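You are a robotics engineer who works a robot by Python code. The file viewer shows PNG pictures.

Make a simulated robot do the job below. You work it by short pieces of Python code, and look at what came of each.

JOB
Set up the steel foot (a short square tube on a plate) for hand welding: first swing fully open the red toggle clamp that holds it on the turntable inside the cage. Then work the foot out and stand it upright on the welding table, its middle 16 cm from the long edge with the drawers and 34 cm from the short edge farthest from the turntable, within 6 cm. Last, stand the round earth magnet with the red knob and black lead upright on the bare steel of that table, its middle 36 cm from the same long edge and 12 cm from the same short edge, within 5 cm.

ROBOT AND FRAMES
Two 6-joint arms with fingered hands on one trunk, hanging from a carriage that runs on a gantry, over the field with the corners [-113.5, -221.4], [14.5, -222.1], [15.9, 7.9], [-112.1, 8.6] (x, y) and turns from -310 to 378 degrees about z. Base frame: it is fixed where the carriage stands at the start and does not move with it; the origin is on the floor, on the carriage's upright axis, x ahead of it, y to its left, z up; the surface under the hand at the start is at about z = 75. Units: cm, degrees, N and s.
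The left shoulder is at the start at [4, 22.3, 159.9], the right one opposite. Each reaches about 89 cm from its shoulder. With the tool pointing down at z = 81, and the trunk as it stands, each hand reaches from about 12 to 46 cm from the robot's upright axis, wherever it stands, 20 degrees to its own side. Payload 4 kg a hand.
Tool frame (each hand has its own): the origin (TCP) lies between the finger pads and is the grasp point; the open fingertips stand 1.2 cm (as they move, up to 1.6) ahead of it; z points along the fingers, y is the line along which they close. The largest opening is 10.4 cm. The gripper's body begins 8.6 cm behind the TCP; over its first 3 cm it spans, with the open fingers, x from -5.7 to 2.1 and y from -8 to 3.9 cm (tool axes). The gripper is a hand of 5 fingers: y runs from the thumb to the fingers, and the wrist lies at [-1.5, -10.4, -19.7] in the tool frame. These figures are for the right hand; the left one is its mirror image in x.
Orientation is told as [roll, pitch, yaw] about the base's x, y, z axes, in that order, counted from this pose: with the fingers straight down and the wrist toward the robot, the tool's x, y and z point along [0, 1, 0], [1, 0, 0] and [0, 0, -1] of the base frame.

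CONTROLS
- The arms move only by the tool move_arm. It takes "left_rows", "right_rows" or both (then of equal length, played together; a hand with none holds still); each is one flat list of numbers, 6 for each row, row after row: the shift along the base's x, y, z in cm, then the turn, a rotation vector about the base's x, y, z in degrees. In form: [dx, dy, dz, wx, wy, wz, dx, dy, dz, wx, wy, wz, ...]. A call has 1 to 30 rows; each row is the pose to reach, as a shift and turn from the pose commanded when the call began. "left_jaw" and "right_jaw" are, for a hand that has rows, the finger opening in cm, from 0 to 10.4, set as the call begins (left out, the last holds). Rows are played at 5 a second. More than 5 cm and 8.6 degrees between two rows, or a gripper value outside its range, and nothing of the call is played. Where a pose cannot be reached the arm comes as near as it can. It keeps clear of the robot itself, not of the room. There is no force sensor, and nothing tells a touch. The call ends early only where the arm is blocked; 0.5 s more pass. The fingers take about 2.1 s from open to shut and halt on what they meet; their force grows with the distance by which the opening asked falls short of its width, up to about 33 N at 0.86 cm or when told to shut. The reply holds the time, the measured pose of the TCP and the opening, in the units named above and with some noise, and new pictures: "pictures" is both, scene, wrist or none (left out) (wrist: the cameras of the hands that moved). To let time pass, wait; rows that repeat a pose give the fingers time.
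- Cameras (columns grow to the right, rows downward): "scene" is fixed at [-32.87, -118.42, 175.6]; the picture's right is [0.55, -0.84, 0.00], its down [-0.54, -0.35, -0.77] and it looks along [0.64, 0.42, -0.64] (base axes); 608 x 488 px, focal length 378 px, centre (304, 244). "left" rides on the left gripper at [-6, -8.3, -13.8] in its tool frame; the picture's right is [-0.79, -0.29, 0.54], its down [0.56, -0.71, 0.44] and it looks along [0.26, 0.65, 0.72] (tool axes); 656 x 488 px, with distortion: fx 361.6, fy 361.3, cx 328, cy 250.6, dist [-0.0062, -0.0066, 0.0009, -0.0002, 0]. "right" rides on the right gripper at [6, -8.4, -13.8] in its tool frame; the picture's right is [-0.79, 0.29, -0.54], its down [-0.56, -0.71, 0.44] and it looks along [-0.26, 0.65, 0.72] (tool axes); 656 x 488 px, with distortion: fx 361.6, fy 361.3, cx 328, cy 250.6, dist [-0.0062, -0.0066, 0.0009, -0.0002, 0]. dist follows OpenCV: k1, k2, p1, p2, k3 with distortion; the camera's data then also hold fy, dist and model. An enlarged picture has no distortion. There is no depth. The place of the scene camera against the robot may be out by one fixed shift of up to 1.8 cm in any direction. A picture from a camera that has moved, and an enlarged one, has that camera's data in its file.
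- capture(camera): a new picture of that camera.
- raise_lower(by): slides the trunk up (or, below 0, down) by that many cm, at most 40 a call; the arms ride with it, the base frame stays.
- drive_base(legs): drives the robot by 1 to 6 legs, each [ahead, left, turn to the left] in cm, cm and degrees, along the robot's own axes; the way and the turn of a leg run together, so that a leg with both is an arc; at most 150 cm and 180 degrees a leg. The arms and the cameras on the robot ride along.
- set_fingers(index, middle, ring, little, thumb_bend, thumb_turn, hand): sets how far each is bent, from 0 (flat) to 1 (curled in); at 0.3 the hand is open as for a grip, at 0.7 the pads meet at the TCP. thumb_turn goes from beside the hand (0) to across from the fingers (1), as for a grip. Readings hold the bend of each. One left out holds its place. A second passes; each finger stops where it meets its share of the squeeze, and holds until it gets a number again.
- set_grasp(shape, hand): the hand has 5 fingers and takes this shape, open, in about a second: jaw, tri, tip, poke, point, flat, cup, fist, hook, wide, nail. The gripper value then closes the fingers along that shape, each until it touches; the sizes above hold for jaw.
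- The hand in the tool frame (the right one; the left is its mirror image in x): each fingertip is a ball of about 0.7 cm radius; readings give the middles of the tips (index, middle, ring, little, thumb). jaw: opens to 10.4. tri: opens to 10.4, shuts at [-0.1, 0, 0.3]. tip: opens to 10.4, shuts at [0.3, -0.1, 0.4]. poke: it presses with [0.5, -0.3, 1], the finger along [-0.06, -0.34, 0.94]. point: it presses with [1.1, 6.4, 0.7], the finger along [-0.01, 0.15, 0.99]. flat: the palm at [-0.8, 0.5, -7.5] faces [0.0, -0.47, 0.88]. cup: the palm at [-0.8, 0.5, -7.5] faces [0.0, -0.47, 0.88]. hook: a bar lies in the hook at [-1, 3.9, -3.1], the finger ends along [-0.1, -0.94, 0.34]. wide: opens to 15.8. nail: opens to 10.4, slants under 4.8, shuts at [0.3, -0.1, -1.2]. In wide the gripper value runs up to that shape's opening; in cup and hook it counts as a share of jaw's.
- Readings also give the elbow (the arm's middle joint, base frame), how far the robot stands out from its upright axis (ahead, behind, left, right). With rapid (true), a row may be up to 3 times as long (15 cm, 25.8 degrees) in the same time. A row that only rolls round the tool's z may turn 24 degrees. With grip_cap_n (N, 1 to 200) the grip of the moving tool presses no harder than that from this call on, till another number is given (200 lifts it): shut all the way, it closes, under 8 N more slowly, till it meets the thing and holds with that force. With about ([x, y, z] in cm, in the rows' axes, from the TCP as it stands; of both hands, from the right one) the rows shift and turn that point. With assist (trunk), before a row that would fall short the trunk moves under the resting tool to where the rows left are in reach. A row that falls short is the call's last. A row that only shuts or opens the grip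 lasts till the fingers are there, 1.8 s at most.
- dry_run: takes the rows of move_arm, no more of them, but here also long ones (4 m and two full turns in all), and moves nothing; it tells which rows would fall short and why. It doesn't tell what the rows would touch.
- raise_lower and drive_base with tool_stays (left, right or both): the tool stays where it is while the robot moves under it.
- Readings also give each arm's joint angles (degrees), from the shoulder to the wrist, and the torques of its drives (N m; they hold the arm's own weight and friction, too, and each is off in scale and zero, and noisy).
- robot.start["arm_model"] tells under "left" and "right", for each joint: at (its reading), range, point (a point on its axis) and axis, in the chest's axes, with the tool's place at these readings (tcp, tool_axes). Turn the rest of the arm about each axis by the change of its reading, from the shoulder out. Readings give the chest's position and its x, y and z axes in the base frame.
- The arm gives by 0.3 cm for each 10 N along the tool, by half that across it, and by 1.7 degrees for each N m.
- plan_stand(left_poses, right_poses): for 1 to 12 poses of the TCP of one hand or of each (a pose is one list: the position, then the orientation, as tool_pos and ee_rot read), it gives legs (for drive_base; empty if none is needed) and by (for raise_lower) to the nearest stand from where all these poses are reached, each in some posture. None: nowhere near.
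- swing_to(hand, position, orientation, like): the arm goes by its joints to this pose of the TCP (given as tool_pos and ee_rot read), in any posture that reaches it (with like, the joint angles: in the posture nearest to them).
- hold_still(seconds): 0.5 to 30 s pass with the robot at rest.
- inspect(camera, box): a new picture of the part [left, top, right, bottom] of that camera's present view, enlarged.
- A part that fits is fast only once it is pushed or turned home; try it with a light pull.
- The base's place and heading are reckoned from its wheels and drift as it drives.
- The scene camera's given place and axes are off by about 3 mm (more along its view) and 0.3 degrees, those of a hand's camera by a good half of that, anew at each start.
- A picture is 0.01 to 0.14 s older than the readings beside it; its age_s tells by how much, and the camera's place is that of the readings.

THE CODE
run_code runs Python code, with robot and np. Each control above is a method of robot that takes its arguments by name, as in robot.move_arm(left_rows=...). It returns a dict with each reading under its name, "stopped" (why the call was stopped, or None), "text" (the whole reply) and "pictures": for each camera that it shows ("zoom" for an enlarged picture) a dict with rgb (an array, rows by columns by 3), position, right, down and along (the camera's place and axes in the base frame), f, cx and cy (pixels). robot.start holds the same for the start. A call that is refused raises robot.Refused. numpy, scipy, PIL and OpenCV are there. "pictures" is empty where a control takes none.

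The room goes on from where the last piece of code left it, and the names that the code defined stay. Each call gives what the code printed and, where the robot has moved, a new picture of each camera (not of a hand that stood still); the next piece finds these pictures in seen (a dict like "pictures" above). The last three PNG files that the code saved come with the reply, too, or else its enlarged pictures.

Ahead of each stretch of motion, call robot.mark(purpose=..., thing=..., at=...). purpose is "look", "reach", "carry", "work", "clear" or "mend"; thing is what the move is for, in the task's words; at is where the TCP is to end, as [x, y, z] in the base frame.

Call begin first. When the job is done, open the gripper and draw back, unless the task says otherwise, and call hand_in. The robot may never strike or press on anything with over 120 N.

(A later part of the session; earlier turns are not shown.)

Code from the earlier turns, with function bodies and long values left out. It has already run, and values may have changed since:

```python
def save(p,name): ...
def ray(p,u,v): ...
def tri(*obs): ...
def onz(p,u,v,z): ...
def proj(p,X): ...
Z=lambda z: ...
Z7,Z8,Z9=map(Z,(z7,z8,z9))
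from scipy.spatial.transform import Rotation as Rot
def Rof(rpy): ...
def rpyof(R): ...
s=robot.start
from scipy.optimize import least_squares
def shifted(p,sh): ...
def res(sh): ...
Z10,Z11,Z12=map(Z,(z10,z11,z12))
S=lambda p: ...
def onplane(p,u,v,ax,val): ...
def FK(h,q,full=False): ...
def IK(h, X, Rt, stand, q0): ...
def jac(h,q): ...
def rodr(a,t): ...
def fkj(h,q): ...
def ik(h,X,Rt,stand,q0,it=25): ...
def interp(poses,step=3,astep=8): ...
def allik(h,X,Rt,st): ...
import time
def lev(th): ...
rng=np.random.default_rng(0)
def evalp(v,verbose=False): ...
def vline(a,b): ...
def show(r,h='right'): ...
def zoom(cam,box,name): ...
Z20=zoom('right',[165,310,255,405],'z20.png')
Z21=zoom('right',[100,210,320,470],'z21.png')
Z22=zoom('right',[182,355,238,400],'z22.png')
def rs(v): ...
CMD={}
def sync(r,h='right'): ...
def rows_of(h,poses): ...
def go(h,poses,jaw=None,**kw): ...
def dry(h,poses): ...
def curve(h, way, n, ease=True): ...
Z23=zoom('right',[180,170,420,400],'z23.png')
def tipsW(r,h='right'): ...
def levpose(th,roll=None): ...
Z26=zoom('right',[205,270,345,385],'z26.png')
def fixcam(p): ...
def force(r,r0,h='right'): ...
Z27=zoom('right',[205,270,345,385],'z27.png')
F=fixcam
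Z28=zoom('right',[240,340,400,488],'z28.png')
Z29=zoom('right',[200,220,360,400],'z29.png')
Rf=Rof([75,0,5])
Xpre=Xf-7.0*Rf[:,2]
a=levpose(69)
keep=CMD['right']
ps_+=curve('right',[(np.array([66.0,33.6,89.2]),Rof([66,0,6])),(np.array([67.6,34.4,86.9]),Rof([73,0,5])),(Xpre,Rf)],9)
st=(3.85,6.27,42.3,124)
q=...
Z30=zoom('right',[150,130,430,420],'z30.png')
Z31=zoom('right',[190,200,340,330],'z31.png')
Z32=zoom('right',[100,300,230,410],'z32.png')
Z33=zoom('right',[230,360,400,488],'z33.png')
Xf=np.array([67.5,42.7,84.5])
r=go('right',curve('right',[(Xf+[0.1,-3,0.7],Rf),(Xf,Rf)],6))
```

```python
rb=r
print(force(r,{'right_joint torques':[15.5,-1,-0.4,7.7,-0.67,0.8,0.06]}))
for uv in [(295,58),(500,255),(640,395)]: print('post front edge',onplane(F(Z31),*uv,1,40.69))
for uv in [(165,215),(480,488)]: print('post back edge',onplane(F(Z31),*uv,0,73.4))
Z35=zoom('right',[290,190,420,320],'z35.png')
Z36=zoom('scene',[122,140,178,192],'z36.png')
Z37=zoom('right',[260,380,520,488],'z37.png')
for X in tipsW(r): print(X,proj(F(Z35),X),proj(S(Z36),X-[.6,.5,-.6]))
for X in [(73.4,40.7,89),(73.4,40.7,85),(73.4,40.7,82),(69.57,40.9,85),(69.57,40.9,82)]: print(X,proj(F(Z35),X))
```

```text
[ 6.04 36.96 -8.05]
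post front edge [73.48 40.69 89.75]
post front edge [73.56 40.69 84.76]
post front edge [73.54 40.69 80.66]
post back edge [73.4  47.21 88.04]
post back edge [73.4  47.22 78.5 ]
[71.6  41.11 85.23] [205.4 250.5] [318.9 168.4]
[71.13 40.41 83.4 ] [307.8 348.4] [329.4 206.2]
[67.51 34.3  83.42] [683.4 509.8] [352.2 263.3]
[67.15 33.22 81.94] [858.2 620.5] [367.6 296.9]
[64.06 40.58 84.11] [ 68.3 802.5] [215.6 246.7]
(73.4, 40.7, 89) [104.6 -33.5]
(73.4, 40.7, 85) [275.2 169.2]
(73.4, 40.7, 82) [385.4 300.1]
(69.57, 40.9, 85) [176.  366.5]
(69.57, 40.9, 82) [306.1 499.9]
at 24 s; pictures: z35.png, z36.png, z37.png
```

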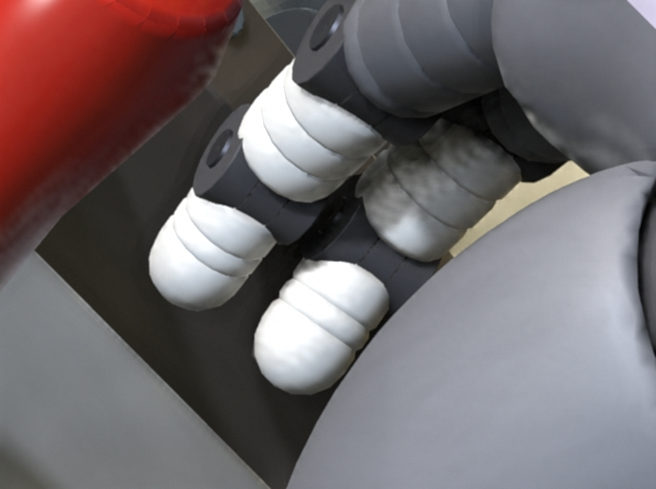

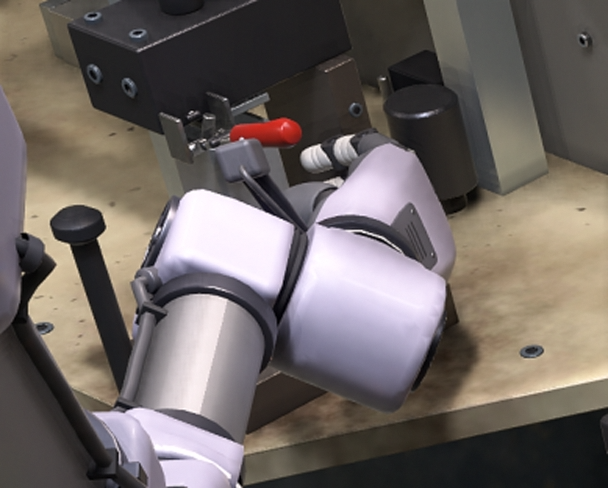

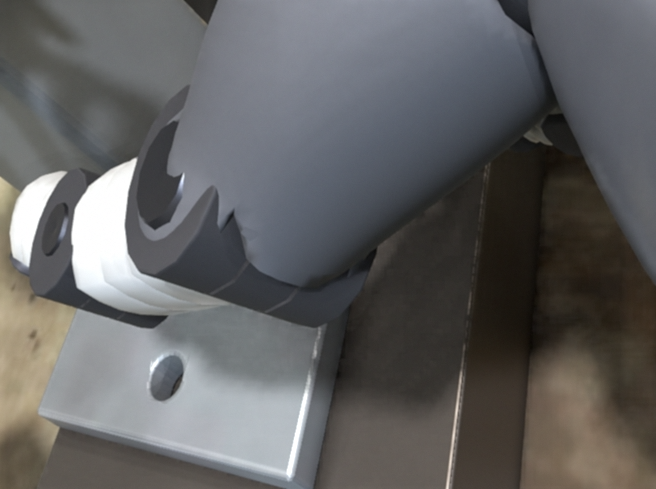

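```python
Rt=Rof(r['right_ee_rot']);Xt=np.array(r['right_tool_pos'])
def totool(p,u,v,xt):
    o,d=ray(F(p),u,v);o=Rt.T@(o-Xt);d=Rt.T@d;return (o+d*(xt-o[0])/d[0])
for k,(uv,xt) in {'idx tip':((197,259),.94),'idx DIP':((220,148),1.75),'idx PIP':((325,28),1.9),'mid tip':((305,342),-1.0),'mid DIP':((340,215),-.2),'mid DIP c':((368,255),-1),'mid phal':((440,190),-1)}.items():
    t=totool(Z35,*uv,xt);print(k,t,Xt+Rt@t)
st=(3.85,6.27,42.3,124)
for roll in (66,70,75):
  for yw in (-8,-15,-22):
    q=r['right_joint angles'];out=[]
    for X in ([67.5,39,84.6],[67.5,42.3,84.5],[67.5,33,84.5],[67.5,27,84.5]):
        q,e,mar,sv,pp=ik('right',X,Rof([roll,0,yw]),st,q,60);out.append((q.round(0).astype(int).tolist(),round(float(sv),1)))
    print(roll,yw,out)
```

```text
idx tip [0.94 3.66 0.6 ] [71.54 41.3  85.17]
idx DIP [ 1.75  4.32 -0.84] [72.2  40.16 86.37]
idx PIP [ 1.9   4.69 -3.3 ] [72.62 37.85 87.2 ]
mid tip [-1.    3.37  0.39] [71.32 40.56 83.36]
mid DIP [-0.2   4.44 -1.04] [72.4  39.44 84.55]
mid DIP c [-1.    4.49 -0.67] [72.46 39.57 83.68]
mid phal [-1.    4.88 -2.14] [72.89 38.17 84.1 ]
66 -8 [([17, -8, 0, 75, -12, -22, 80], 3.9), ([21, -10, 0, 67, -20, -18, 86], 2.9), ([10, -2, 0, 86, -2, -25, 75], 5.1), ([3, 5, 0, 95, 4, -27, 75], 5.8)]
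66 -15 [([17, -9, 0, 71, -39, -19, 107], 2.5), ([21, -11, 0, 62, -51, -17, 119], 2.0), ([10, -5, 0, 83, -24, -23, 95], 3.6), ([3, 1, 0, 92, -15, -25, 91], 4.5)]
66 -22 [([17, -10, 0, 67, -61, -22, 130], 2.7), ([21, -11, 0, 59, -71, -21, 141], 2.7), ([10, -7, 0, 79, -46, -23, 117], 3.0), ([3, -2, 0, 89, -35, -25, 110], 3.5)]
70 -8 [([17, -7, 0, 74, -10, -17, 81], 3.0), ([21, -9, 0, 65, -22, -13, 91], 1.8), ([10, -2, 0, 85, 0, -21, 75], 4.3), ([3, 5, 0, 93, 7, -22, 76], 4.9)]
70 -15 [([16, -8, 0, 67, -50, -13, 122], 1.4), ([20, -8, 0, 59, -70, -11, 142], 1.3), ([9, -5, 0, 80, -28, -17, 102], 2.4), ([2, 1, 0, 90, -17, -19, 96], 3.3)]
70 -22 [([16, -8, 0, 64, -74, -18, 147], 2.2), ([21, -9, 0, 57, -85, -18, 158], 2.4), ([9, -5, 0, 76, -57, -18, 132], 2.1), ([2, -1, 0, 86, -43, -19, 122], 2.3)]
75 -8 [([16, -7, 0, 72, -9, -10, 83], 1.7), ([21, -8, 0, 60, -34, -4, 108], 0.0), ([9, 8, 0, 70, -97, 5, 186], 0.5), ([2, 14, 0, 76, -90, 5, 185], 0.7)]
75 -15 [([16, -2, 0, 62, -94, -6, 175], 0.9), ([20, -3, 0, 56, -109, -7, 189], 1.3), ([9, -1, 0, 73, -59, -6, 140], 0.4), ([2, 2, 0, 85, -27, -10, 111], 1.1)]
75 -22 [([16, -5, 0, 61, -96, -14, 175], 2.1), ([20, -6, 0, 55, -105, -16, 183], 2.5), ([8, -2, 0, 72, -82, -13, 163], 1.6), ([2, 3, 0, 80, -69, -12, 155], 1.3)]
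at 24 s; pictures: none, as the robot has not moved
```

```python
for roll,yw in ((71,0),(71,2),(73,2),(69,0)):
    q=r['right_joint angles'];out=[]
    for X in ([67.5,39,84.6],[67.5,42.3,84.2],[67.5,33,84.2],[67.5,27,84.2]):
        q,e,mar,sv,pp=ik('right',X,Rof([roll,0,yw]),st,q,60);out.append((q.round(0).astype(int).tolist(),round(float(sv),1)))
    print(roll,yw,out)
Rf=Rof([71,0,0])
robot.mark(purpose='mend',thing='steel foot',at=[67.5,42.3,84.2])
r=go('right',[(np.array([67.5,40.4,84.6]),Rof([73,0,2])),(np.array([67.5,39.5,84.8]),Rf),(np.array([67.5,39.4,84.8]),Rf)],jaw=5.0)
r_free=r
Z38=zoom('right',[180,170,430,450],'z38.png')
for X in tipsW(r): print(X,proj(F(Z38),X))
for X in [(73.4,40.7,89),(73.4,40.7,85),(69.57,40.9,87),(69.57,40.9,84),(65.65,40.9,88.35),(65.8,44.8,86)]: print(X,proj(F(Z38),X))
```

```text
71 0 [([17, -3, 0, 78, 19, -22, 55], 4.5), ([22, -6, 0, 71, 17, -19, 55], 3.9), ([10, 3, 0, 87, 26, -24, 55], 4.9), ([3, 11, 0, 94, 31, -24, 57], 4.9)]
71 2 [([18, -2, 0, 78, 25, -24, 51], 4.7), ([22, -5, 0, 71, 23, -21, 50], 4.1), ([11, 4, 0, 87, 31, -25, 51], 4.9), ([4, 12, 0, 94, 36, -25, 53], 4.8)]
73 2 [([18, -1, 0, 78, 29, -22, 49], 4.3), ([22, -4, 0, 71, 27, -19, 47], 3.8), ([11, 5, 0, 86, 34, -24, 49], 4.5), ([4, 12, 0, 93, 40, -23, 51], 4.4)]
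69 0 [([18, -3, 0, 78, 16, -24, 57], 4.8), ([22, -6, 0, 71, 13, -21, 57], 4.2), ([11, 3, 0, 87, 23, -26, 56], 5.3), ([4, 10, 0, 94, 28, -26, 59], 5.3)]
err [ 0.    0.03 -0.08] [-0.  -0.1 -0.2]
stopped None t 25.4
  right_tool_pos [67.5, 39.43, 84.72]
  right_ee_rot [71.0, -0.1, -0.2]
  right_opening 5.06
  right_joint angles [17.8, -3.4, 0.0, 77.4, 18.4, -21.8, 55.8]
  right_joint torques [14.07, -1.72, -0.5, 8.18, -0.88, 0.75, 0.15]
  right_bend [0.51, 0.51, 0.95, 0.96, 0.5, 1.0]
  right_fingertips [[0.77, 3.2, 0.34], [-0.96, 3.15, 0.43], [-2.53, -0.62, -5.56], [-4.24, -1.05, -6.18], [-0.09, -3.25, 0.28]]
  right_elbow [30.52, 3.25, 92.0]
  robot x, y, heading [3.85, 6.27, 42.3]
  chest position [3.9, 6.4, 123.92]
  stands out [73.1, 14.3, 53.5, 30.3]
[70.7  39.99 85.34] [356.8 162.2]
[70.65 39.51 83.68] [399.4 195.6]
[66.86 33.35 84.14] [578.7 267.4]
[66.43 32.21 82.72] [660.6 319.2]
[64.25 39.68 84.54] [304.6 379.6]
(73.4, 40.7, 89) [297.   25.2]
(73.4, 40.7, 85) [370.8 115.2]
(69.57, 40.9, 87) [287.  159.6]
(69.57, 40.9, 84) [348.5 223.9]
(65.65, 40.9, 88.35) [188.1 242.9]
(65.8, 44.8, 86) [166.8 305.2]
at 25 s; pictures: scene, right, left, z38.png
```

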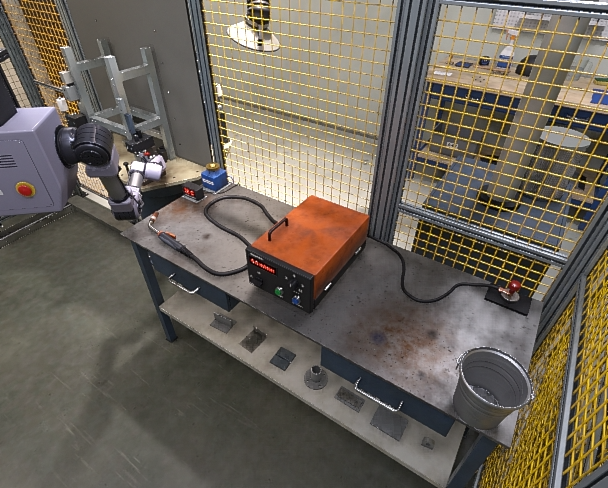

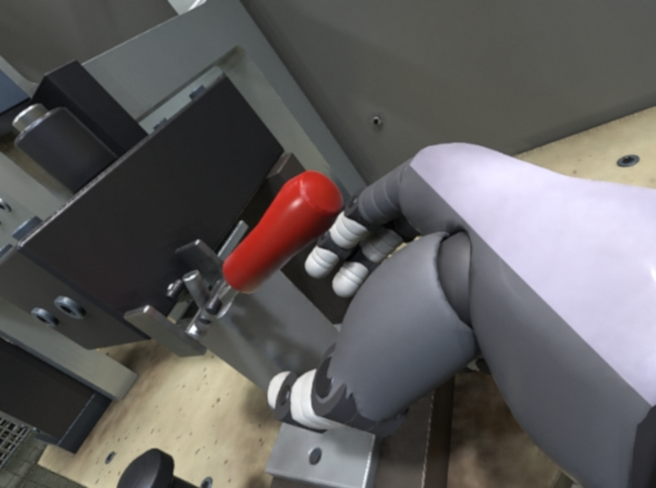

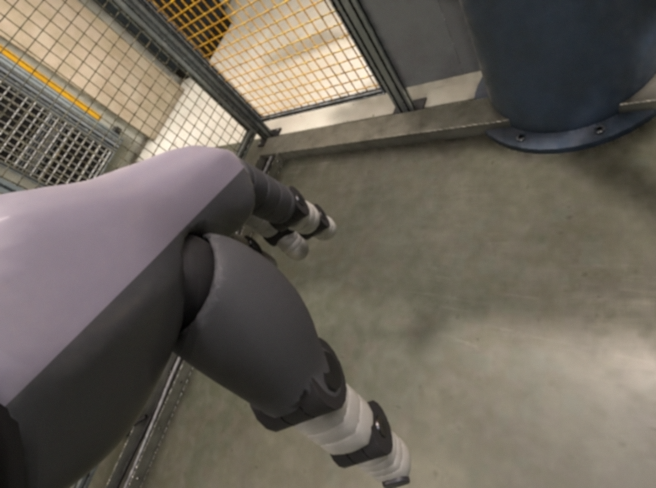

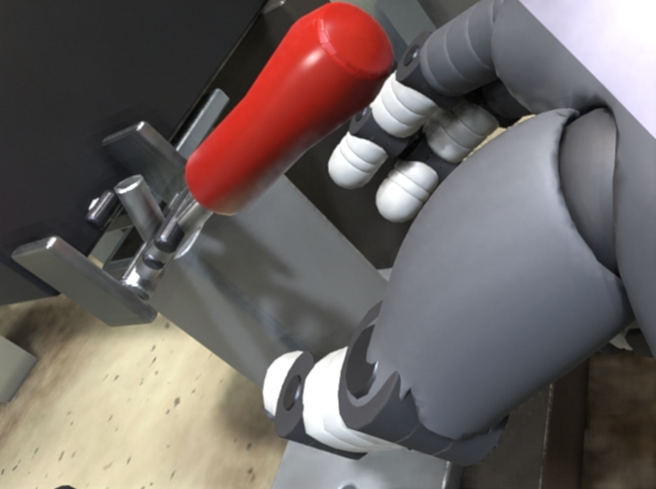

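```python
obs={
'cheek top out':[(Z22,235,341),(Z26,127,351),(Z27,133,365),(Z32,143,250),(Z38,45,250)],
'cheek top in':[(Z22,64,271),(Z26,50,331),(Z27,58,352),(Z32,96,252),(Z38,11,258)],
'cheek bot out':[(Z22,340,482),(Z26,223,449),(Z27,243,467),(Z32,368,386),(Z38,153,323)],
'block near':[(Z20,105,246),(Z23,268,402),(Z29,17,261)],
'block right':[(Z21,415,53),(Z30,192,4)],
'post corner':[(Z21,421,157),(Z29,403,66),(Z31,295,58)],
'post screw':[(Z21,444,173),(Z31,445,121)],
'hole':[(Z21,339,392),(Z28,283,308),(Z33,256,374),(Z38,347,492)],
'plate left':[(Z21,279,389),(Z28,163,325),(Z33,106,411)],
'plate near':[(Z21,381,436),(Z28,384,406)],
'tack near':[(Z21,389,372),(Z28,381,244)],
'tack left':[(Z21,333,352),(Z28,259,222)],
'tube top +x':[(Z26,358,95),(Z27,388,116)],
'cyl top':[(Z21,248,118),(Z23,255,140)],
'screw a':[(Z20,80,153),(Z23,243,344)],
'screw b':[(Z21,166,213),(Z23,106,295)],
}
tipobs=[(Z23,[67.5,40.34,96.26],361,226),(Z23,[67.56,38.8,95.31],420,262),(Z38,[70.7,39.99,85.34],352,164),(Z38,[70.65,39.51,83.68],398,198),(Z8,[67.96,5.92,103.42],556,213),(Z8,[68.05,3.81,103.21],603,243)]
def adj(p,v):
    q=dict(p);B=np.array([p['right'],p['down'],p['along']]).T
    q['position']=np.array(p['position'])+B@v[:3];B2=B@Rot.from_rotvec(np.radians(v[3:6])).as_matrix()
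    q['right'],q['down'],q['along']=B2.T;return q
def tri0(o):
    A=np.zeros((3,3));b=np.zeros(3);R=[]
    for p,u,v in o:
        oo,d=ray(p,u,v);M=np.eye(3)-np.outer(d,d);A+=M;b+=M@oo;R.append((oo,d))
    X=np.linalg.solve(A,b);return X,np.concatenate([np.cross(X-oo,d) for oo,d in R])
def rs(v):
    r=[]
    for k,o in obs.items(): r+=list(tri0([(adj(p,v),u,w) for p,u,w in o])[1]/.12)
    for p,X,u,w in tipobs:
        o,d=ray(adj(p,v),u,w);r+=list(np.cross(np.array(X)-o,d)/.12)
    return np.r_[r,v[:3]/.2,v[3:]/.2]
f=least_squares(rs,np.zeros(6));VR=f.x;print(VR,np.sqrt(np.mean(f.fun**2)))
F=lambda p:adj(p,VR)
for k,o in obs.items():
    X,e=tri0([(F(p),u,w) for p,u,w in o]);print(k,X,np.abs(e).max().round(2))
for p,X,u,w in tipobs: print(proj(F(p),X),u,w)
for y in (40.8,41.0,41.2):
    print(y,'edge',onplane(F(Z38),285,176,1,y),onplane(F(Z38),387,280,1,y),onplane(F(Z31),283,352,1,y),onplane(F(Z31),440,488,1,y),onplane(F(Z35),150,363,1,y))
```

```text
[ 0.38 -0.04 -0.27 -0.26 -0.18  0.02] 0.46018126394812525
cheek top out [63.24 39.42 91.39] 0.14
cheek top in [63.24 40.87 91.4 ] 0.11
cheek bot out [63.23 39.44 88.91] 0.08
block near [63.2  40.9  94.94] 0.06
block right [75.7  41.03 94.83] 0.01
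post corner [73.22 40.38 89.93] 0.09
post screw [74.26 40.08 87.27] 0.08
hole [63.94 43.41 77.76] 0.16
plate left [62.74 46.72 77.88] 0.15
plate near [62.72 39.69 78.08] 0.13
tack near [65.72 40.81 78.76] 0.06
tack left [65.43 44.37 79.02] 0.06
tube top +x [69.42 40.93 88.6 ] 0.03
cyl top [67.82 43.17 98.03] 0.0
screw a [64.2  42.01 95.14] 0.02
screw b [64.23 45.75 95.12] 0.01
[361. 229.] 361 226
[419.4 267.9] 420 262
[354.8 164.6] 352 164
[396.9 197.3] 398 198
[560. 209.] 556 213
[602.5 242.7] 603 243
40.8 edge [69.12 40.8  86.88] [69.11 40.8  81.65] [69.58 40.8  87.33] [69.53 40.8  83.71] [69.32 40.8  85.43]
41.0 edge [69.28 41.   86.75] [69.27 41.   81.45] [69.68 41.   87.24] [69.63 41.   83.58] [69.48 41.   85.3 ]
41.2 edge [69.44 41.2  86.63] [69.43 41.2  81.24] [69.78 41.2  87.15] [69.73 41.2  83.45] [69.63 41.2  85.17]
at 25 s; pictures: none, as the robot has not moved
```

```python
robot.mark(purpose='reach',thing='steel foot',at=[67.35,42.2,84.2])
Xf=np.array([67.35,42.2,84.2])
r=go('right',[(np.array(X),Rf) for X in ([67.38,39.9,84.7],[67.35,40.6,84.55],[67.35,41.3,84.4],[67.35,41.9,84.26],Xf)])
print('F',force(r,r_free))
Z39=zoom('right',[150,120,430,450],'z39.png')
```

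```text
err [-0.15  0.06 -0.22] [ 0.  -0.  -0.3]
stopped None t 26.8
  right_tool_pos [67.2, 42.26, 83.98]
  right_ee_rot [71.0, 0.0, -0.3]
  right_opening 4.98
  right_joint angles [21.1, -6.0, 0.0, 70.9, 15.8, -18.4, 56.1]
  right_joint torques [15.97, -2.12, -0.2, 7.55, -0.93, 1.01, 0.07]
  right_bend [0.51, 0.52, 0.95, 0.96, 0.5, 1.0]
  right_fingertips [[0.77, 3.2, 0.34], [-1.05, 3.09, 0.42], [-2.53, -0.62, -5.56], [-4.24, -1.05, -6.18], [-0.09, -3.25, 0.28]]
  right_elbow [30.75, 5.23, 93.35]
  robot x, y, heading [3.85, 6.27, 42.3]
  chest position [3.87, 6.38, 123.92]
  stands out [74.8, 14.3, 53.5, 28.4]
F [ 6.13  7.18 -2.72]
at 27 s; pictures: scene, right, z39.png
```

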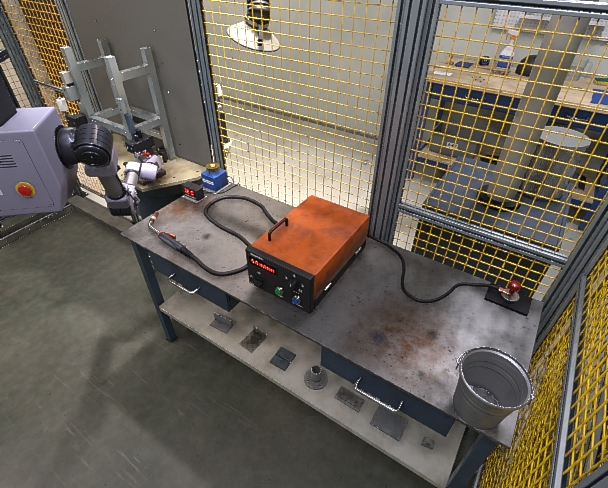

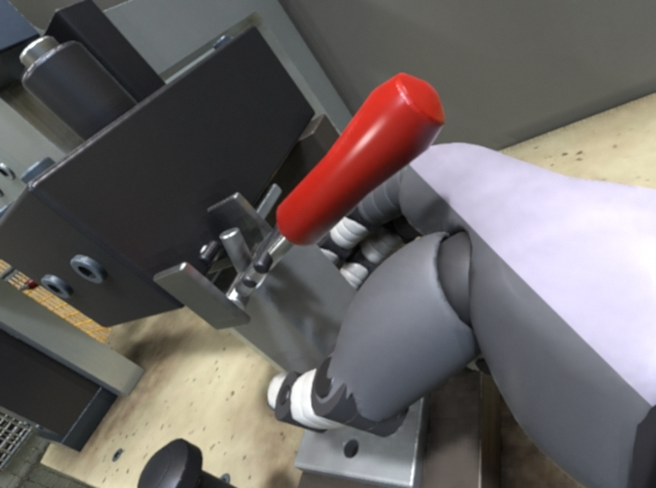

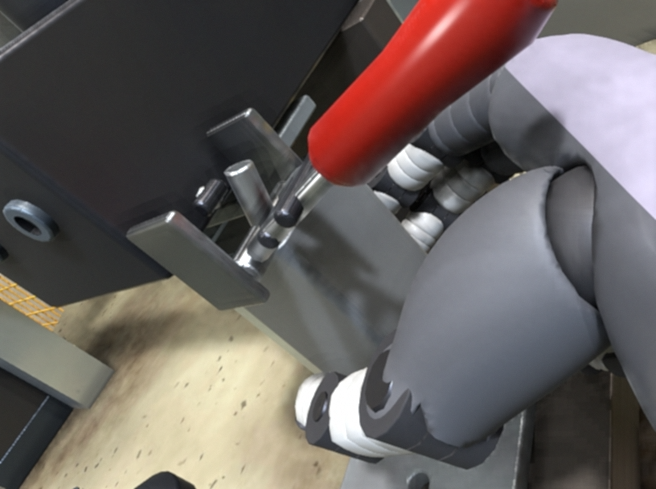

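```python
r=go('right',[(Xf+[0.1,0,0],Rf)]*3,jaw=0,grip_cap_n=200)
r_grip=r
robot.mark(purpose='work',thing='steel foot',at=[67.4,30,84.5])
if r['right_opening']>3:
    r=go('right',[(Xf+np.array(d),Rf) for d in ([.1,-.3,.2],[.1,-.8,.3],[.1,-1.3,.3])])
    print('F',force(r,r_grip))
Z40=zoom('right',[150,120,430,488],'z40.png')
```

```text
err [ 0.13  0.12 -0.08] [-0.  -0.1 -0.3]
stopped None t 27.9
  right_tool_pos [67.58, 42.32, 84.12]
  right_ee_rot [71.0, -0.1, -0.3]
  right_opening 3.6
  right_joint angles [21.4, -5.8, 0.0, 70.7, 16.2, -18.5, 55.9]
  right_joint torques [15.72, -2.05, -0.51, 8.19, -0.84, 0.98, 0.04]
  right_bend [0.56, 0.56, 0.96, 0.97, 0.57, 1.0]
  right_fingertips [[0.87, 2.51, 0.29], [-0.96, 2.62, 0.39], [-2.53, -0.62, -5.56], [-4.23, -0.99, -6.33], [0.06, -2.34, 0.24]]
  right_elbow [30.89, 5.6, 93.14]
  robot x, y, heading [3.85, 6.27, 42.3]
  chest position [3.89, 6.4, 123.92]
  stands out [74.7, 14.2, 53.5, 28.4]
err [-0.18 -0.   -0.35] [-0.1  0.3 -0.1]
stopped None t 28.9
  right_tool_pos [67.27, 40.9, 84.15]
  right_ee_rot [70.9, 0.3, -0.1]
  right_opening 2.91
  right_joint angles [19.5, -4.8, 0.0, 74.0, 17.3, -20.2, 55.8]
  right_joint torques [17.98, -2.14, -0.29, 11.12, -0.81, 1.92, 0.14]
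  right_bend [0.56, 0.57, 1.0, 1.0, 0.57, 1.0]
  right_fingertips [[0.75, 2.42, 0.38], [-1.03, 2.42, 0.28], [-2.72, -0.64, -6.4], [-4.16, -0.83, -6.94], [-0.16, -2.3, 0.32]]
  right_elbow [30.6, 4.39, 92.63]
  robot x, y, heading [3.85, 6.27, 42.3]
  chest position [3.86, 6.37, 123.92]
  stands out [73.6, 14.3, 53.5, 29.2]
F [-3.41 -3.79  6.46]
at 29 s; pictures: scene, right, z40.png
```

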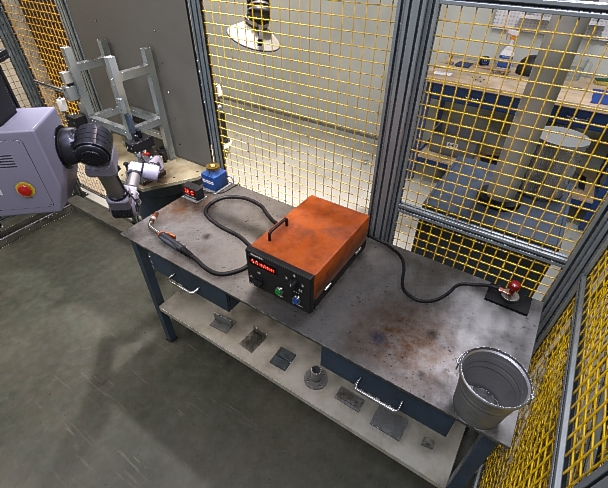

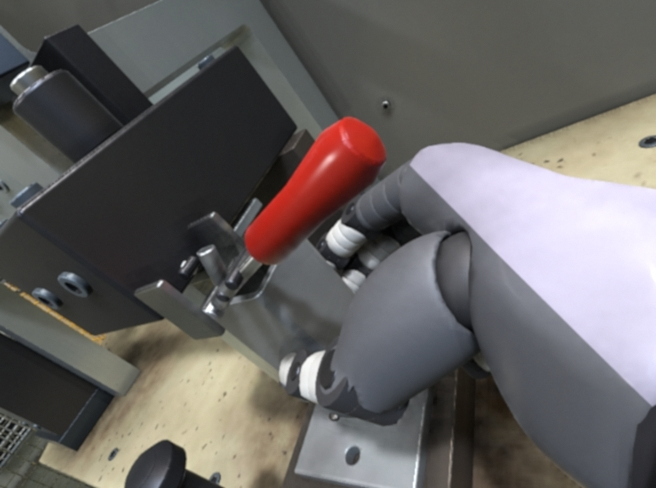

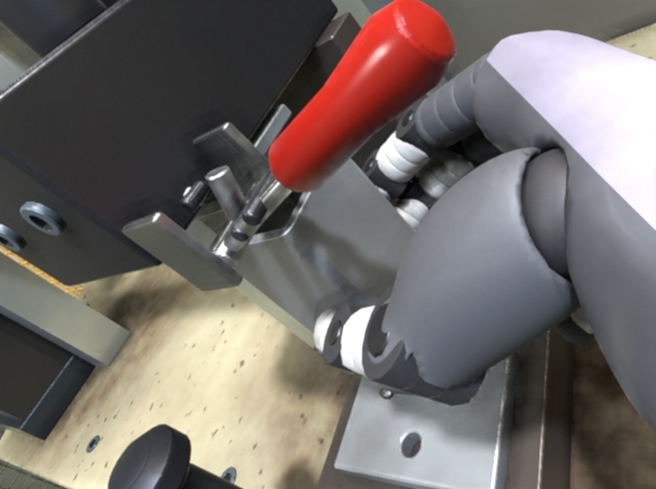

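```python
def height(p,base,uv):
    o,d=ray(p,*uv);t=((np.array(base[:2])-o[:2])@d[:2])/(d[:2]@d[:2]);return o+t*d
print('welder top fl',height(S(Z11),(37.4,-48.8),(374,251)),'fr',height(S(Z11),(37.7,-75.7),(563,329)))
for y in (-62,): print('handle',onplane(S(Z11),441,207,1,y),onplane(S(Z11),487,171,1,y),onplane(S(Z11),441,232,1,y))
Z41=zoom('scene',[430,320,560,450],'z41.png')
Z42=zoom('scene',[420,200,608,488],'z42.png')
```

```text
welder top fl [ 37.66 -49.07  92.03] fr [ 37.93 -76.09  93.03]
handle [ 35.42 -62.   105.85] [ 43.96 -62.   105.39] [ 35.11 -62.   102.59]
at 29 s; pictures: z41.png, z42.png
```

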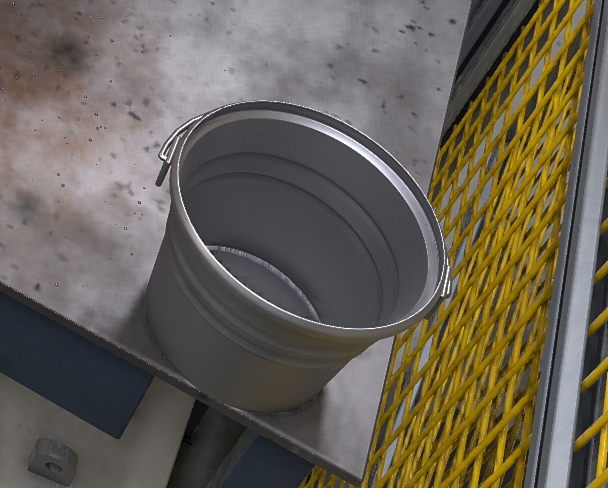

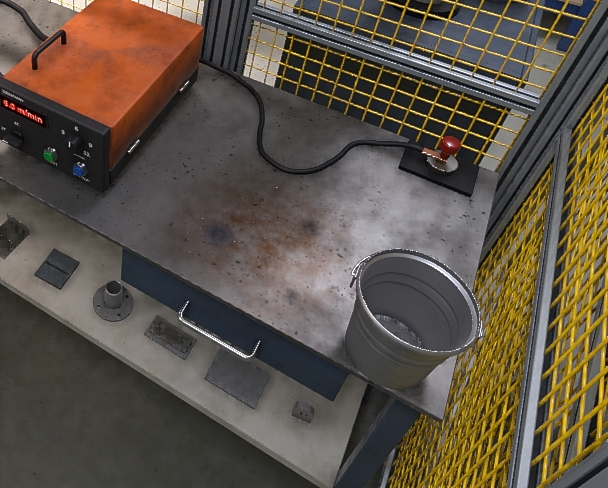

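```python
def circ(Pn):
    Pn=np.array(Pn)[:,:2];A=np.c_[2*Pn,np.ones(len(Pn))];c=np.linalg.lstsq(A,(Pn**2).sum(1),rcond=None)[0];return c[:2],np.sqrt(c[2]+c[0]**2+c[1]**2)
print('base',circ([onz(S(Z41),u,v,75) for u,v in [(147,322),(165,361),(205,394),(262,412),(300,406),(322,388)]]))
for z in (86,88,90,92,94): print(z,circ([onz(S(Z41),u,v,z) for u,v in [(170,185),(195,122),(265,100),(350,122),(420,185),(447,262),(420,320),(350,341),(270,322),(200,262)]]))
print('handle',onz(S(Z11),441,232,93),height(S(Z11),onz(S(Z11),441,232,93),(441,207)))
print('corner post',[onplane(S(Z42),u,v,0,89.5) for u,v in [(500,170),(560,70),(600,10)]])
for y in (-143,-146,-150,-155): print(y,'fence post',[onplane(S(Z42),u,v,1,y) for u,v in [(565,135),(545,270),(518,480)]],'mesh edge',[onplane(S(Z42),u,v,1,y) for u,v in [(552,168),(480,268)]])
print('drawer handle',onplane(S(Z42),181,321,0,26),onplane(S(Z42),250,358,0,26))
Z43=zoom('scene',[400,380,608,488],'z43.png')
```

```text
base (array([  35.09, -130.45]), np.float64(6.435440256947833))
86 (array([  38.3 , -131.21]), np.float64(9.0823121491455))
88 (array([  36.7 , -130.93]), np.float64(8.876196902767193))
90 (array([  35.09, -130.65]), np.float64(8.674434053931707))
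92 (array([  33.49, -130.37]), np.float64(8.468079818437237))
94 (array([  31.89, -130.09]), np.float64(8.265149734819103))
handle [ 44.14 -54.48  93.  ] [ 44.29 -54.66  96.89]
corner post [array([  89.5 , -141.09,   73.07]), array([  89.5 , -141.  ,  100.28]), array([  89.5 , -141.45,  113.66])]
-143 fence post [array([  71.03, -143.  ,  100.18]), array([  41.99, -143.  ,   98.88]), array([  11.9 , -143.  ,   98.72])] mesh edge [array([  66.54, -143.  ,   96.39]), array([  68.68, -143.  ,   65.29])]
-146 fence post [array([  83.9 , -146.  ,   90.94]), array([  51.26, -146.  ,   89.48]), array([  17.46, -146.  ,   89.29])] mesh edge [array([  78.84, -146.  ,   86.68]), array([  81.25, -146.  ,   51.73])]
-150 fence post [array([ 101.05, -150.  ,   78.61]), array([  63.63, -150.  ,   76.94]), array([  24.87, -150.  ,   76.72])] mesh edge [array([  95.25, -150.  ,   73.73]), array([  98.02, -150.  ,   33.66])]
-155 fence post [array([ 122.49, -155.  ,   63.2 ]), array([  79.09, -155.  ,   61.26]), array([  34.13, -155.  ,   61.01])] mesh edge [array([ 115.77, -155.  ,   57.54]), array([ 118.97, -155.  ,   11.06])]
drawer handle [ 26.   -99.23  66.76] [  26.   -112.33   67.46]
at 29 s; pictures: z43.png
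```

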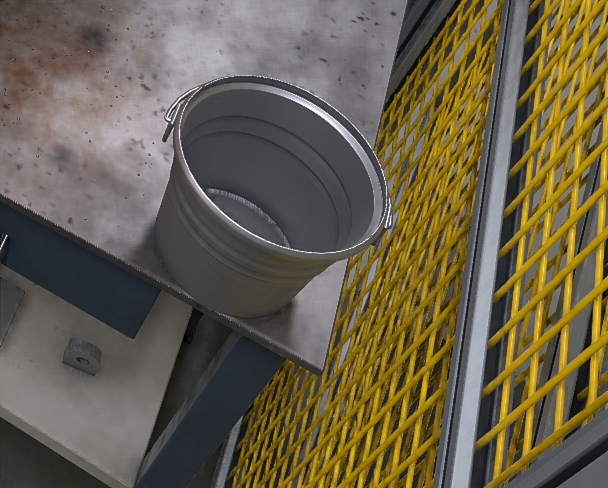

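```python
def dbox(p,lo,hi): return np.linalg.norm(np.maximum(0,np.maximum(np.array(lo)-p,p-np.array(hi))),axis=-1)
def dworld(p,foot=False,table=True):
    d=[dbox(p,(37.4,-76,75),(83,-49,93)),dbox(p,(43,-56,93),(55,-53,97.5)),p[...,1]+143.5,90-p[...,0],dbox(p,(25.5,-115,65),(29,5,70)),dbox(p,(87,-150,0),(95,-140.5,250))]
    if table:d.append(dbox(p,(28.7,-140.3,0),(86,15,75.3)))
    rr=np.maximum(0,np.hypot(p[...,0]-35.1,p[...,1]+130.6)-9);d.append(np.hypot(rr,np.maximum(0,p[...,2]-90)))
    if foot:d.append(dbox(p,(41.5,-109.5,75),(48,-103,86)))
    return np.min(d,axis=0)
HAND=np.array([[-1.5,-2,-10,4.2],[-1.5,-5.5,-14,4.2],[-1.5,-8,-17,4.5],[6,-8.4,-13.8,2.2],[-2,3,-7,3.5],[0,-4,-5,2]])
def armspheres(h,q,st):
    Rz=rodr([0,0,1],np.radians(st[2]));c=np.array([st[0],st[1],st[3]]);x,R,J,ps=fkj(h,q);ps=ps@Rz.T+c;x=Rz@x+c;R=Rz@R
    A=[np.r_[ps[1],9]]+[np.r_[ps[1]+(ps[3]-ps[1])*t,6.5] for t in (.35,.7,1)]+[np.r_[ps[3]+(ps[5]-ps[3])*t,5.5] for t in (.33,.66,1)]
    H=HAND*([1,1,1,1] if h=='right' else [-1,1,1,1]);Hs=np.c_[H[:,:3]@R.T+x,H[:,3]]
    return np.array(A),Hs,x,R
qL=np.array(s['left_joint angles'])
def clear(q,st,foot=False,qL_=None):
    A,H,_,_=armspheres('right',q,st);c=min((dworld(A[:,:3],foot)-A[:,3]).min(),(dworld(H[:,:3],foot,False)-H[:,3]).min())
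    A,H,x,R=armspheres('left',qL if qL_ is None else qL_,st);B=np.vstack([A,H,np.r_[x+R@[0,6,0],2],np.r_[x+R@[5,6,-1],2],np.r_[x+R@[0,-6,0],2]])
    return c,(dworld(B[:,:3],foot)-B[:,3]).min()
qnow=np.array(r['right_joint angles']);out=[];t0=time.time()
while time.time()-t0<20:
    v=np.array([-35,-105,-25,-90,118])+np.array([45,50,55,65,14])*rng.random(5);v[4]=124
    st=(v[0],v[1],v[2],v[4]);R=Rof([71,0,v[3]]);q=qnow;sc_=1e9
    for X in ([44.2,-106.7,104],[44.2,-106.7,92],[44.2,-106.7,81.3],np.array([44.2,-106.7,81.3])-7*R[:,2]):
        q,e,mar,sv,pp=ik('right',X,R,st,q,30)
        if e>.2: sc_=-99;break
        c=clear(q,st);sc_=min(sc_,mar/2,sv*2,c[0],c[1])
    out.append((sc_,v,q))
out.sort(key=lambda a:-a[0])
for a in out[:8]:print(round(a[0],1),a[1].round(0),a[2].round(0))
out=[];t0=time.time()
while time.time()-t0<25:
    v=np.array([5,-115,-20,-60,125,-10])+np.array([9.5,40,70,100,25,45])*rng.random(6)
    st=(v[0],v[1],v[2],v[4]);R=Rof([v[5],0,v[3]]);q=[20,10,0,80,0,-60,50];sc_=1e9
    for X in ([80.7,-129.9,90],[80.7,-129.9,81.5],[64.7,-128.3,86],[64.7,-128.3,80.5]):
        q,e,mar,sv,pp=ik('right',X,R,st,q,30)
        if e>.2: sc_=-99;break
        c=clear(q,st,True);sc_=min(sc_,mar/2,sv*2,c[0],c[1])
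    out.append((sc_,v,q,c))
out.sort(key=lambda a:-a[0])
for a in out[:10]:print(round(a[0],1),a[1].round(0),a[2].round(0),np.round(a[3],1))
```

```text
2.9 [-17. -80.   3. -65. 124.] [-10.   8.   0.  93. -54. -18. 143.]
2.8 [-21. -76.   2. -65. 124.] [ -3.  12.   0.  85. -51. -17. 144.]
2.7 [-18. -89.  16. -69. 124.] [-17.   4.   0.  98. -72. -34. 161.]
2.7 [-20. -88.  14. -64. 124.] [-13.   8.   0.  95. -65. -27. 157.]
2.5 [-17. -78.   4. -63. 124.] [-12.  14.   0.  93. -53. -16. 148.]
2.3 [-22. -83.   0. -67. 124.] [ -0.  -2.   0.  84. -62. -18. 142.]
2.3 [-19. -86.  11. -75. 124.] [-10.  -0.   0.  93. -74. -35. 159.]
2.3 [-22. -80.   6. -62. 124.] [ -4.  13.   0.  86. -50. -16. 144.]
5.5 [ 10. -82.  23. -46. 138.   7.] [-21.  42.   0.  80.   2. -46.  90.] [7.6 9.9]
5.4 [  11. -106.   26.  -44.  145.    6.] [ -6.  10.   0.  74. -29. -54.  89.] [7.3 7.3]
5.4 [ 14. -96.  21. -58. 141.  -5.] [ -5.  15.   0.  80. -23. -74.  86.] [8.4 5.6]
5.3 [  12. -102.   25.  -54.  138.   -3.] [ -5.  13.   0.  85. -24. -78.  85.] [7.7 6.3]
5.3 [ 10. -84.  12. -47. 133.   1.] [ -1.  29.   0.  84.  -4. -64.  66.] [6.6 5.4]
5.3 [  11. -111.   29.  -55.  138.   -5.] [  0.   5.   0.  82. -32. -84.  87.] [ 5.9 10.2]
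5.2 [ 13. -79.  17. -56. 136.  21.] [-23.  42.   0.  82.  -2. -37. 105.] [6.8 8.2]
5.2 [ 11. -76.  24. -59. 136.  23.] [-33.  49.   0.  75.  -7. -29. 128.] [6.5 8.8]
5.1 [   7. -106.   21.  -40.  139.   12.] [ -2.  10.   0.  82. -22. -55.  76.] [5.7 6.5]
5.1 [ 11. -88.  12. -40. 139.  17.] [ -7.  26.   0.  78.   0. -38.  68.] [6.6 9.1]
at 29 s; pictures: none, as the robot has not moved
```

```python
def evf(v,verbose=False):
    st=(v[0],v[1],v[2],v[4]);R=Rof([71,0,v[3]]);q=qnow;sc_=1e9
    for X in ([44.2,-106.7,92],[44.2,-106.7,81.3],np.array([44.2,-106.7,81.3])-7*R[:,2]):
        q,e,mar,sv,pp=ik('right',X,R,st,q,30)
        if e>.2: return -99
        c=clear(q,st);sc_=min(sc_,mar/2,sv*1.5,c[0],c[1])
        if verbose:print('   ',q.round(0),round(mar),round(sv,1),np.round(c,1),pp[3].round(0),pp[5].round(0))
    return sc_
lo=np.array([-35,-105,-35,-95,108]);hi=np.array([10,-45,30,-25,130]);out=[];t0=time.time()
while time.time()-t0<15:
    v=lo+(hi-lo)*rng.random(5);out.append((evf(v),v))
out.sort(key=lambda a:-a[0])
while time.time()-t0<30:
    v=np.clip(out[rng.integers(20)][1]+(hi-lo)*.06*rng.standard_normal(5),lo,hi);out.append((evf(v),v));out.sort(key=lambda a:-a[0])
for a in out[:60:8]:print(round(a[0],1),a[1].round(0));evf(a[1],True)
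for v in ([-22,-72,0,-55,116],[-22,-72,0,-58,114],[-20,-70,0,-55,120],[-20,-68,0,-55,124]): print(v);evf(v,True)
```

```text
6.6 [-31. -88.  16. -81. 112.]
    [ 26.   1.   0.  89. -52. -59. 127.] 24 7.8 [ 7.7 28. ] [  -4. -104.   82.] [  24. -100.   97.]
    [ 20.   2.   0.  76. -63. -49. 147.] 25 6.4 [ 6.6 28. ] [  -6. -105.   81.] [  24. -100.   86.]
    [ 10.   0.   0.  94. -58. -54. 137.] 23 6.9 [ 6.6 28. ] [ -12. -106.   79.] [  17. -101.   89.]
6.6 [-31. -68.   9. -81. 109.]
    [ 28.  20.   0.  88. -26. -55. 119.] 43 8.1 [ 7.7 21.7] [ -4. -98.  82.] [  24. -100.   97.]
    [ 22.  18.   0.  76. -38. -41. 135.] 37 5.7 [ 6.6 21.7] [ -7. -97.  80.] [  24. -100.   86.]
    [ 11.  23.   0.  95. -31. -49. 133.] 39 7.1 [ 6.6 21.7] [ -13. -101.   78.] [  17. -101.   89.]
6.6 [-26. -84.  16. -81. 109.]
    [ 20.   4.   0. 105. -45. -67. 119.] 27 8.5 [ 7.7 23.4] [  -1. -103.   78.] [  24. -100.   97.]
    [ 11.   5.   0.  94. -54. -54. 137.] 28 7.1 [ 6.6 23.4] [  -5. -105.   76.] [  24. -100.   86.]
    [  2.   4.   0. 110. -51. -59. 130.] 27 7.5 [ 6.6 23.4] [ -11. -105.   75.] [  17. -101.   89.]
6.6 [-22. -87.  28. -81. 108.]
    [  8.  19.   0. 121. -42. -83. 127.] 23 8.4 [ 7.7 31.2] [   4. -111.   76.] [ 24. -99.  97.]
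    [ -3.  16.   0. 110. -50. -70. 144.] 28 8.6 [ 6.6 31.2] [  -2. -113.   75.] [ 24. -99.  86.]
    [-12.  15.   0. 124. -51. -74. 141.] 20 8.6 [ 6.6 31.2] [  -7. -115.   75.] [  17. -101.   89.]
6.6 [-22. -79.  18. -81. 109.]
    [  9.  20.   0. 117. -35. -74. 125.] 27 8.7 [ 7.7 21.4] [   0. -107.   78.] [ 24. -99.  97.]
    [  0.  17.   0. 105. -45. -59. 141.] 31 7.7 [ 6.6 21.4] [  -5. -107.   76.] [ 24. -99.  86.]
    [-10.  20.   0. 120. -43. -66. 141.] 24 7.9 [ 6.6 21.4] [ -10. -111.   77.] [  17. -101.   89.]
6.6 [-34. -67.  13. -81. 108.]
    [ 30.  27.   0.  83. -23. -54. 124.] 48 8.1 [ 7.7 29.6] [ -4. -99.  83.] [ 24. -99.  97.]
    [ 24.  24.   0.  71. -36. -40. 139.] 33 5.7 [ 6.6 29.6] [ -7. -98.  81.] [ 24. -99.  86.]
    [ 11.  31.   0.  91. -28. -50. 138.] 34 7.3 [ 6.7 29.6] [ -13. -103.   80.] [  17. -101.   89.]
6.6 [-30. -91.  21. -81. 113.]
    [ 22.   3.   0.  93. -53. -64. 130.] 26 8.2 [ 7.7 31.9] [  -3. -106.   82.] [ 24. -99.  97.]
    [ 16.   4.   0.  79. -63. -53. 149.] 23 6.9 [ 6.6 31.9] [  -6. -108.   81.] [ 24. -99.  86.]
    [  7.   2.   0.  97. -60. -58. 141.] 25 7.4 [ 6.7 31.9] [ -11. -108.   79.] [  17. -101.   89.]
6.6 [-33. -67.   5. -81. 109.]
    [ 36.  13.   0.  77. -30. -49. 117.] 36 7.2 [ 7.7 21.5] [ -4. -95.  84.] [ 24. -99.  97.]
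    [ 31.  13.   0.  64. -44. -35. 135.] 36 4.8 [ 6.6 21.5] [ -7. -95.  82.] [ 24. -99.  86.]
    [ 20.  16.   0.  85. -33. -45. 127.] 39 6.4 [ 6.7 21.5] [-12. -97.  79.] [  17. -100.   89.]
[-22, -72, 0, -55, 116]
    [ 15.  16.   0. 101.   7. -42.  88.] 39 8.2 [5.8 5.4] [  -6. -104.   85.] [  23. -109.   97.]
    [ 12.  13.   0.  87.   6. -24.  85.] 36 5.0 [5.4 5.4] [  -8. -102.   84.] [  23. -109.   86.]
    [  2.  23.   0.  99.   8. -26.  94.] 45 5.8 [1.  5.4] [ -14. -108.   84.] [  17. -113.   89.]
[-22, -72, 0, -58, 114]
    [ 17.  14.   0. 103.   2. -46.  91.] 37 8.6 [5.9 5.4] [  -6. -103.   83.] [  22. -108.   97.]
    [ 12.  12.   0.  90.  -2. -27.  92.] 35 5.4 [5.6 5.4] [  -8. -101.   82.] [  22. -108.   86.]
    [  2.  21.   0. 102.   1. -30. 100.] 42 6.4 [1.5 5.4] [ -14. -107.   82.] [  17. -111.   89.]
[-20, -70, 0, -55, 120]
    [ 10.  19.   0. 100.   8. -35.  90.] 42 7.2 [5.8 3.4] [  -8. -104.   89.] [  23. -109.   97.]
    [  8.  15.   0.  83.   9. -17.  85.] 38 3.7 [5.4 3.4] [  -8. -101.   88.] [  23. -109.   86.]
    [ -2.  24.   0.  94.   8. -18.  96.] 47 4.1 [1.  3.4] [ -14. -107.   89.] [  17. -113.   89.]
[-20, -68, 0, -55, 124]
    [  9.  21.   0.  93.  11. -27.  88.] 44 5.7 [5.8 4.5] [  -8. -102.   93.] [  23. -109.   97.]
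    [ 10.  16.   0.  75.  19. -11.  75.] 39 2.5 [5.4 4.5] [  -7. -100.   92.] [  23. -109.   86.]
    [ -1.  24.   0.  86.  15. -11.  88.] 47 2.7 [1.  4.5] [ -13. -105.   93.] [  17. -113.   89.]
at 29 s; pictures: none, as the robot has not moved
```

```python
def legfor(a,b):
    th=np.radians(b[2]-a[2]);d=np.array(b[:2])-np.array(a[:2]);m=np.radians(a[2])+th/2
    v=np.array([[np.cos(m),np.sin(m)],[-np.sin(m),np.cos(m)]])@d/(np.sinc(th/2/np.pi));return [round(float(v[0]),2),round(float(v[1]),2),round(float(b[2]-a[2]),2)]
def legpath(a,leg,n=12):
    out=[]
    for t in np.linspace(0,1,n+1)[1:]:
        th=np.radians(leg[2]*t);m=np.radians(a[2])+th/2
        d=np.array([[np.cos(m),-np.sin(m)],[np.sin(m),np.cos(m)]])@np.array(leg[:2])*t*np.sinc(th/2/np.pi);out.append((a[0]+d[0],a[1]+d[1],a[2]+leg[2]*t))
    return out
FOOT=np.array([[sx*5,sy*3.5+.5,-6.25] for sx in(-1,1) for sy in(-1,1)])@Rf   # tool frame
X0=CMD['right'][0]
pull=[(np.array([X0[0],y,z]),Rf) for y,z in ((40,84.55),(38.7,84.6),(37.2,84.6),(35.5,84.65),(33.7,84.8),(31.8,85.0))]
keep=CMD['right'];CMD['right']=pull[-1]
lift=curve('right',[([67.0,28.0,86.2],Rf),([64.5,23.5,93],Rof([71,0,-5])),([58.2,17.9,108.5],Rof([71,0,-18]))],13,ease=False)
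lift.append((lift[-1][0]+[-.3,-.2,.7],lift[-1][1]))
CMD['right']=keep
q=qnow;st=(3.85,6.27,42.3,124)
for X,R in pull+lift:
    q,e,mar,sv,pp=ik('right',X,R,st,q);print(X,q.round(0),round(sv,1),pp[3].round(0),np.round(clear(q,st),1))
STF=(-24,-76,18);leg=legfor(st,STF);print(leg)
for b in legpath(st,leg):
    A,H,x,R=armspheres('right',q,b+(124,));print(np.round(b),x.round(0),np.round(clear(q,b+(124,)),1),dworld(FOOT@R.T+x).min().round(1))
st2=STF+(113,);A,H,x,R=armspheres('right',q,st2);print(x,rpyof(R))
for X,R_ in interp([(x,R),([43,-105,86],Rof([71,0,-70])),([44.2,-106.7,81.3],Rof([71,0,-70]))],4):
    q,e,mar,sv,pp=ik('right',X,R_,st2,q);print(X,q.round(0),round(sv,1),pp[3].round(0),np.round(clear(q,st2),1))
dry('right',pull+lift)
```

```text
[67.45 40.   84.55] [ 19.  -4.   0.  76.  18. -21.  55.] 4.4 [30.  4. 92.] [ 9.7 46.4]
[67.45 38.7  84.6 ] [ 17.  -3.   0.  78.  20. -22.  55.] 4.6 [30.  2. 92.] [ 9.5 46.4]
[67.45 37.2  84.6 ] [ 15.  -1.   0.  81.  21. -23.  55.] 4.7 [30.  1. 92.] [ 9.1 46.4]
[67.45 35.5  84.65] [ 13.   0.   0.  84.  23. -24.  55.] 4.9 [30. -0. 91.] [ 8.9 46.4]
[67.45 33.7  84.8 ] [ 11.   2.   0.  87.  24. -25.  56.] 5.0 [30. -2. 91.] [ 9.  46.4]
[67.45 31.8  85.  ] [  9.   4.   0.  90.  25. -25.  57.] 5.2 [30. -4. 91.] [ 8.8 46.4]
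[67.24 29.41 85.56] [  6.   7.   0.  94.  27. -26.  59.] 5.4 [30. -6. 90.] [ 8.6 46.4]
[66.89 27.57 86.49] [  3.  10.   0.  98.  26. -27.  61.] 5.6 [29. -8. 90.] [ 8.5 46.4]
[66.33 26.14 88.05] [  1.  11.   0. 102.  23. -29.  66.] 6.2 [ 29. -10.  90.] [ 8.4 46.4]
[65.59 24.93 90.07] [ -1.  11.   0. 107.  17. -31.  72.] 7.0 [ 28. -11.  90.] [ 8.4 46.4]
[64.8  23.89 92.2 ] [ -3.  11.   0. 112.  12. -34.  78.] 7.8 [ 27. -12.  90.] [ 8.4 46.4]
[64.05 22.94 94.16] [ -5.  11.   0. 117.   9. -37.  82.] 8.6 [ 27. -12.  90.] [ 8.5 46.4]
[63.29 22.02 96.12] [ -6.  12.   0. 121.   5. -40.  85.] 9.0 [ 26. -13.  90.] [ 8.6 46.4]
[62.5  21.15 98.1 ] [ -7.  11.   0. 125.   3. -44.  88.] 8.6 [ 26. -13.  90.] [ 8.6 46.4]
[ 61.7   20.34 100.12] [ -7.  11.   0. 130.   0. -48.  89.] 7.7 [ 25. -13.  90.] [ 8.6 46.4]
[ 60.86  19.6  102.16] [ -7.  10.   0. 134.  -2. -53.  90.] 6.9 [ 25. -12.  90.] [ 8.6 46.4]
[ 60.    18.93 104.24] [ -6.   8.   0. 138.  -4. -58.  89.] 6.1 [ 25. -11.  90.] [ 8.5 46.4]
[ 59.11  18.36 106.35] [ -4.   4.   0. 142.  -6. -64.  87.] 5.5 [24. -9. 90.] [ 8.5 46.4]
[ 58.2  17.9 108.5] [ -1.  -1.   0. 145.  -9. -70.  83.] 5.0 [24. -5. 90.] [ 8.7 46.4]
[ 57.9  17.7 109.2] [  0.  -1.   0. 146.  -9. -72.  83.] 4.8 [24. -5. 90.] [ 8.6 46.4]
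[-65.9, -57.58, -24.3]
[ 3. -1. 40.] [ 57.   9. 109.] [ 9.1 41. ] 26.6
[ 2. -8. 38.] [ 56.  -1. 109.] [ 9.8 36.4] 27.5
[  0. -15.  36.] [ 55. -10. 109.] [10.9 32.8] 27.6
[ -2. -22.  34.] [ 54. -19. 109.] [12.2 27.4] 27.3
[ -3. -29.  32.] [ 52. -28. 109.] [12.8 22.8] 19.1
[ -6. -36.  30.] [ 50. -37. 109.] [11.4 20. ] 12.4
[ -8. -43.  28.] [ 47. -45. 109.] [ 8.6 18.6] 6.0
[-11. -50.  26.] [ 44. -54. 109.] [ 9.9 17.5] 5.4
[-14. -57.  24.] [ 41. -63. 109.] [13.1 18.5] 6.5
[-17. -63.  22.] [ 38. -71. 109.] [13.4 19.7] 9.9
[-20. -70.  20.] [ 34. -80. 109.] [17.3 21.1] 10.6
[-24. -76.  18.] [ 30. -88. 109.] [23.7 22.9] 14.2
[ 29.95 -87.83  98.19] [ 71.01   0.   -42.29]
[ 31.82 -90.28  96.45] [ -3.   7.   0. 142. -12. -66.  93.] 5.2 [ -11. -100.   79.] [17.5 22.7]
[ 33.68 -92.73  94.71] [ -5.  13.   0. 137. -15. -62. 104.] 5.7 [ -11. -104.   79.] [17.7 22.7]
[ 35.54 -95.19  92.96] [ -7.  18.   0. 132. -19. -58. 113.] 6.2 [ -11. -107.   80.] [16.7 22.7]
[ 37.41 -97.64  91.22] [ -7.  22.   0. 126. -22. -56. 121.] 6.7 [ -10. -109.   81.] [14.2 22.7]
[  39.27 -100.09   89.48] [ -6.  25.   0. 120. -26. -54. 128.] 7.1 [  -9. -110.   82.] [12.  22.7]
[  41.14 -102.55   87.74] [ -5.  26.   0. 113. -29. -53. 134.] 7.1 [  -8. -110.   82.] [ 9.9 22.7]
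[  43. -105.   86.] [ -3.  27.   0. 107. -32. -51. 140.] 7.0 [  -7. -110.   82.] [ 7.9 22.7]
[  43.6  -105.85   83.65] [ -4.  27.   0. 102. -35. -47. 144.] 6.5 [  -8. -111.   82.] [ 7.1 22.7]
[  44.2 -106.7   81.3] [ -4.  27.   0.  97. -38. -43. 148.] 5.8 [  -8. -111.   82.] [ 6.4 22.7]
right hand would fall short: row 19, 20 (row 19: joint 3 at its end (1 is at the shoulder); short by 0.9 cm and 1.0 degrees; another posture of the arm reaches the last pose; with assist the robot looks for a place from which the rows are in reach)
right fingertips at the last pose, as now bent (base frame): [[60.5, 17.6, 109.7], [60.3, 17.0, 108.1], [55.2, 11.4, 108.6], [54.7, 10.5, 107.4], [55.8, 18.7, 108.9]]
at 29 s; pictures: scene
```

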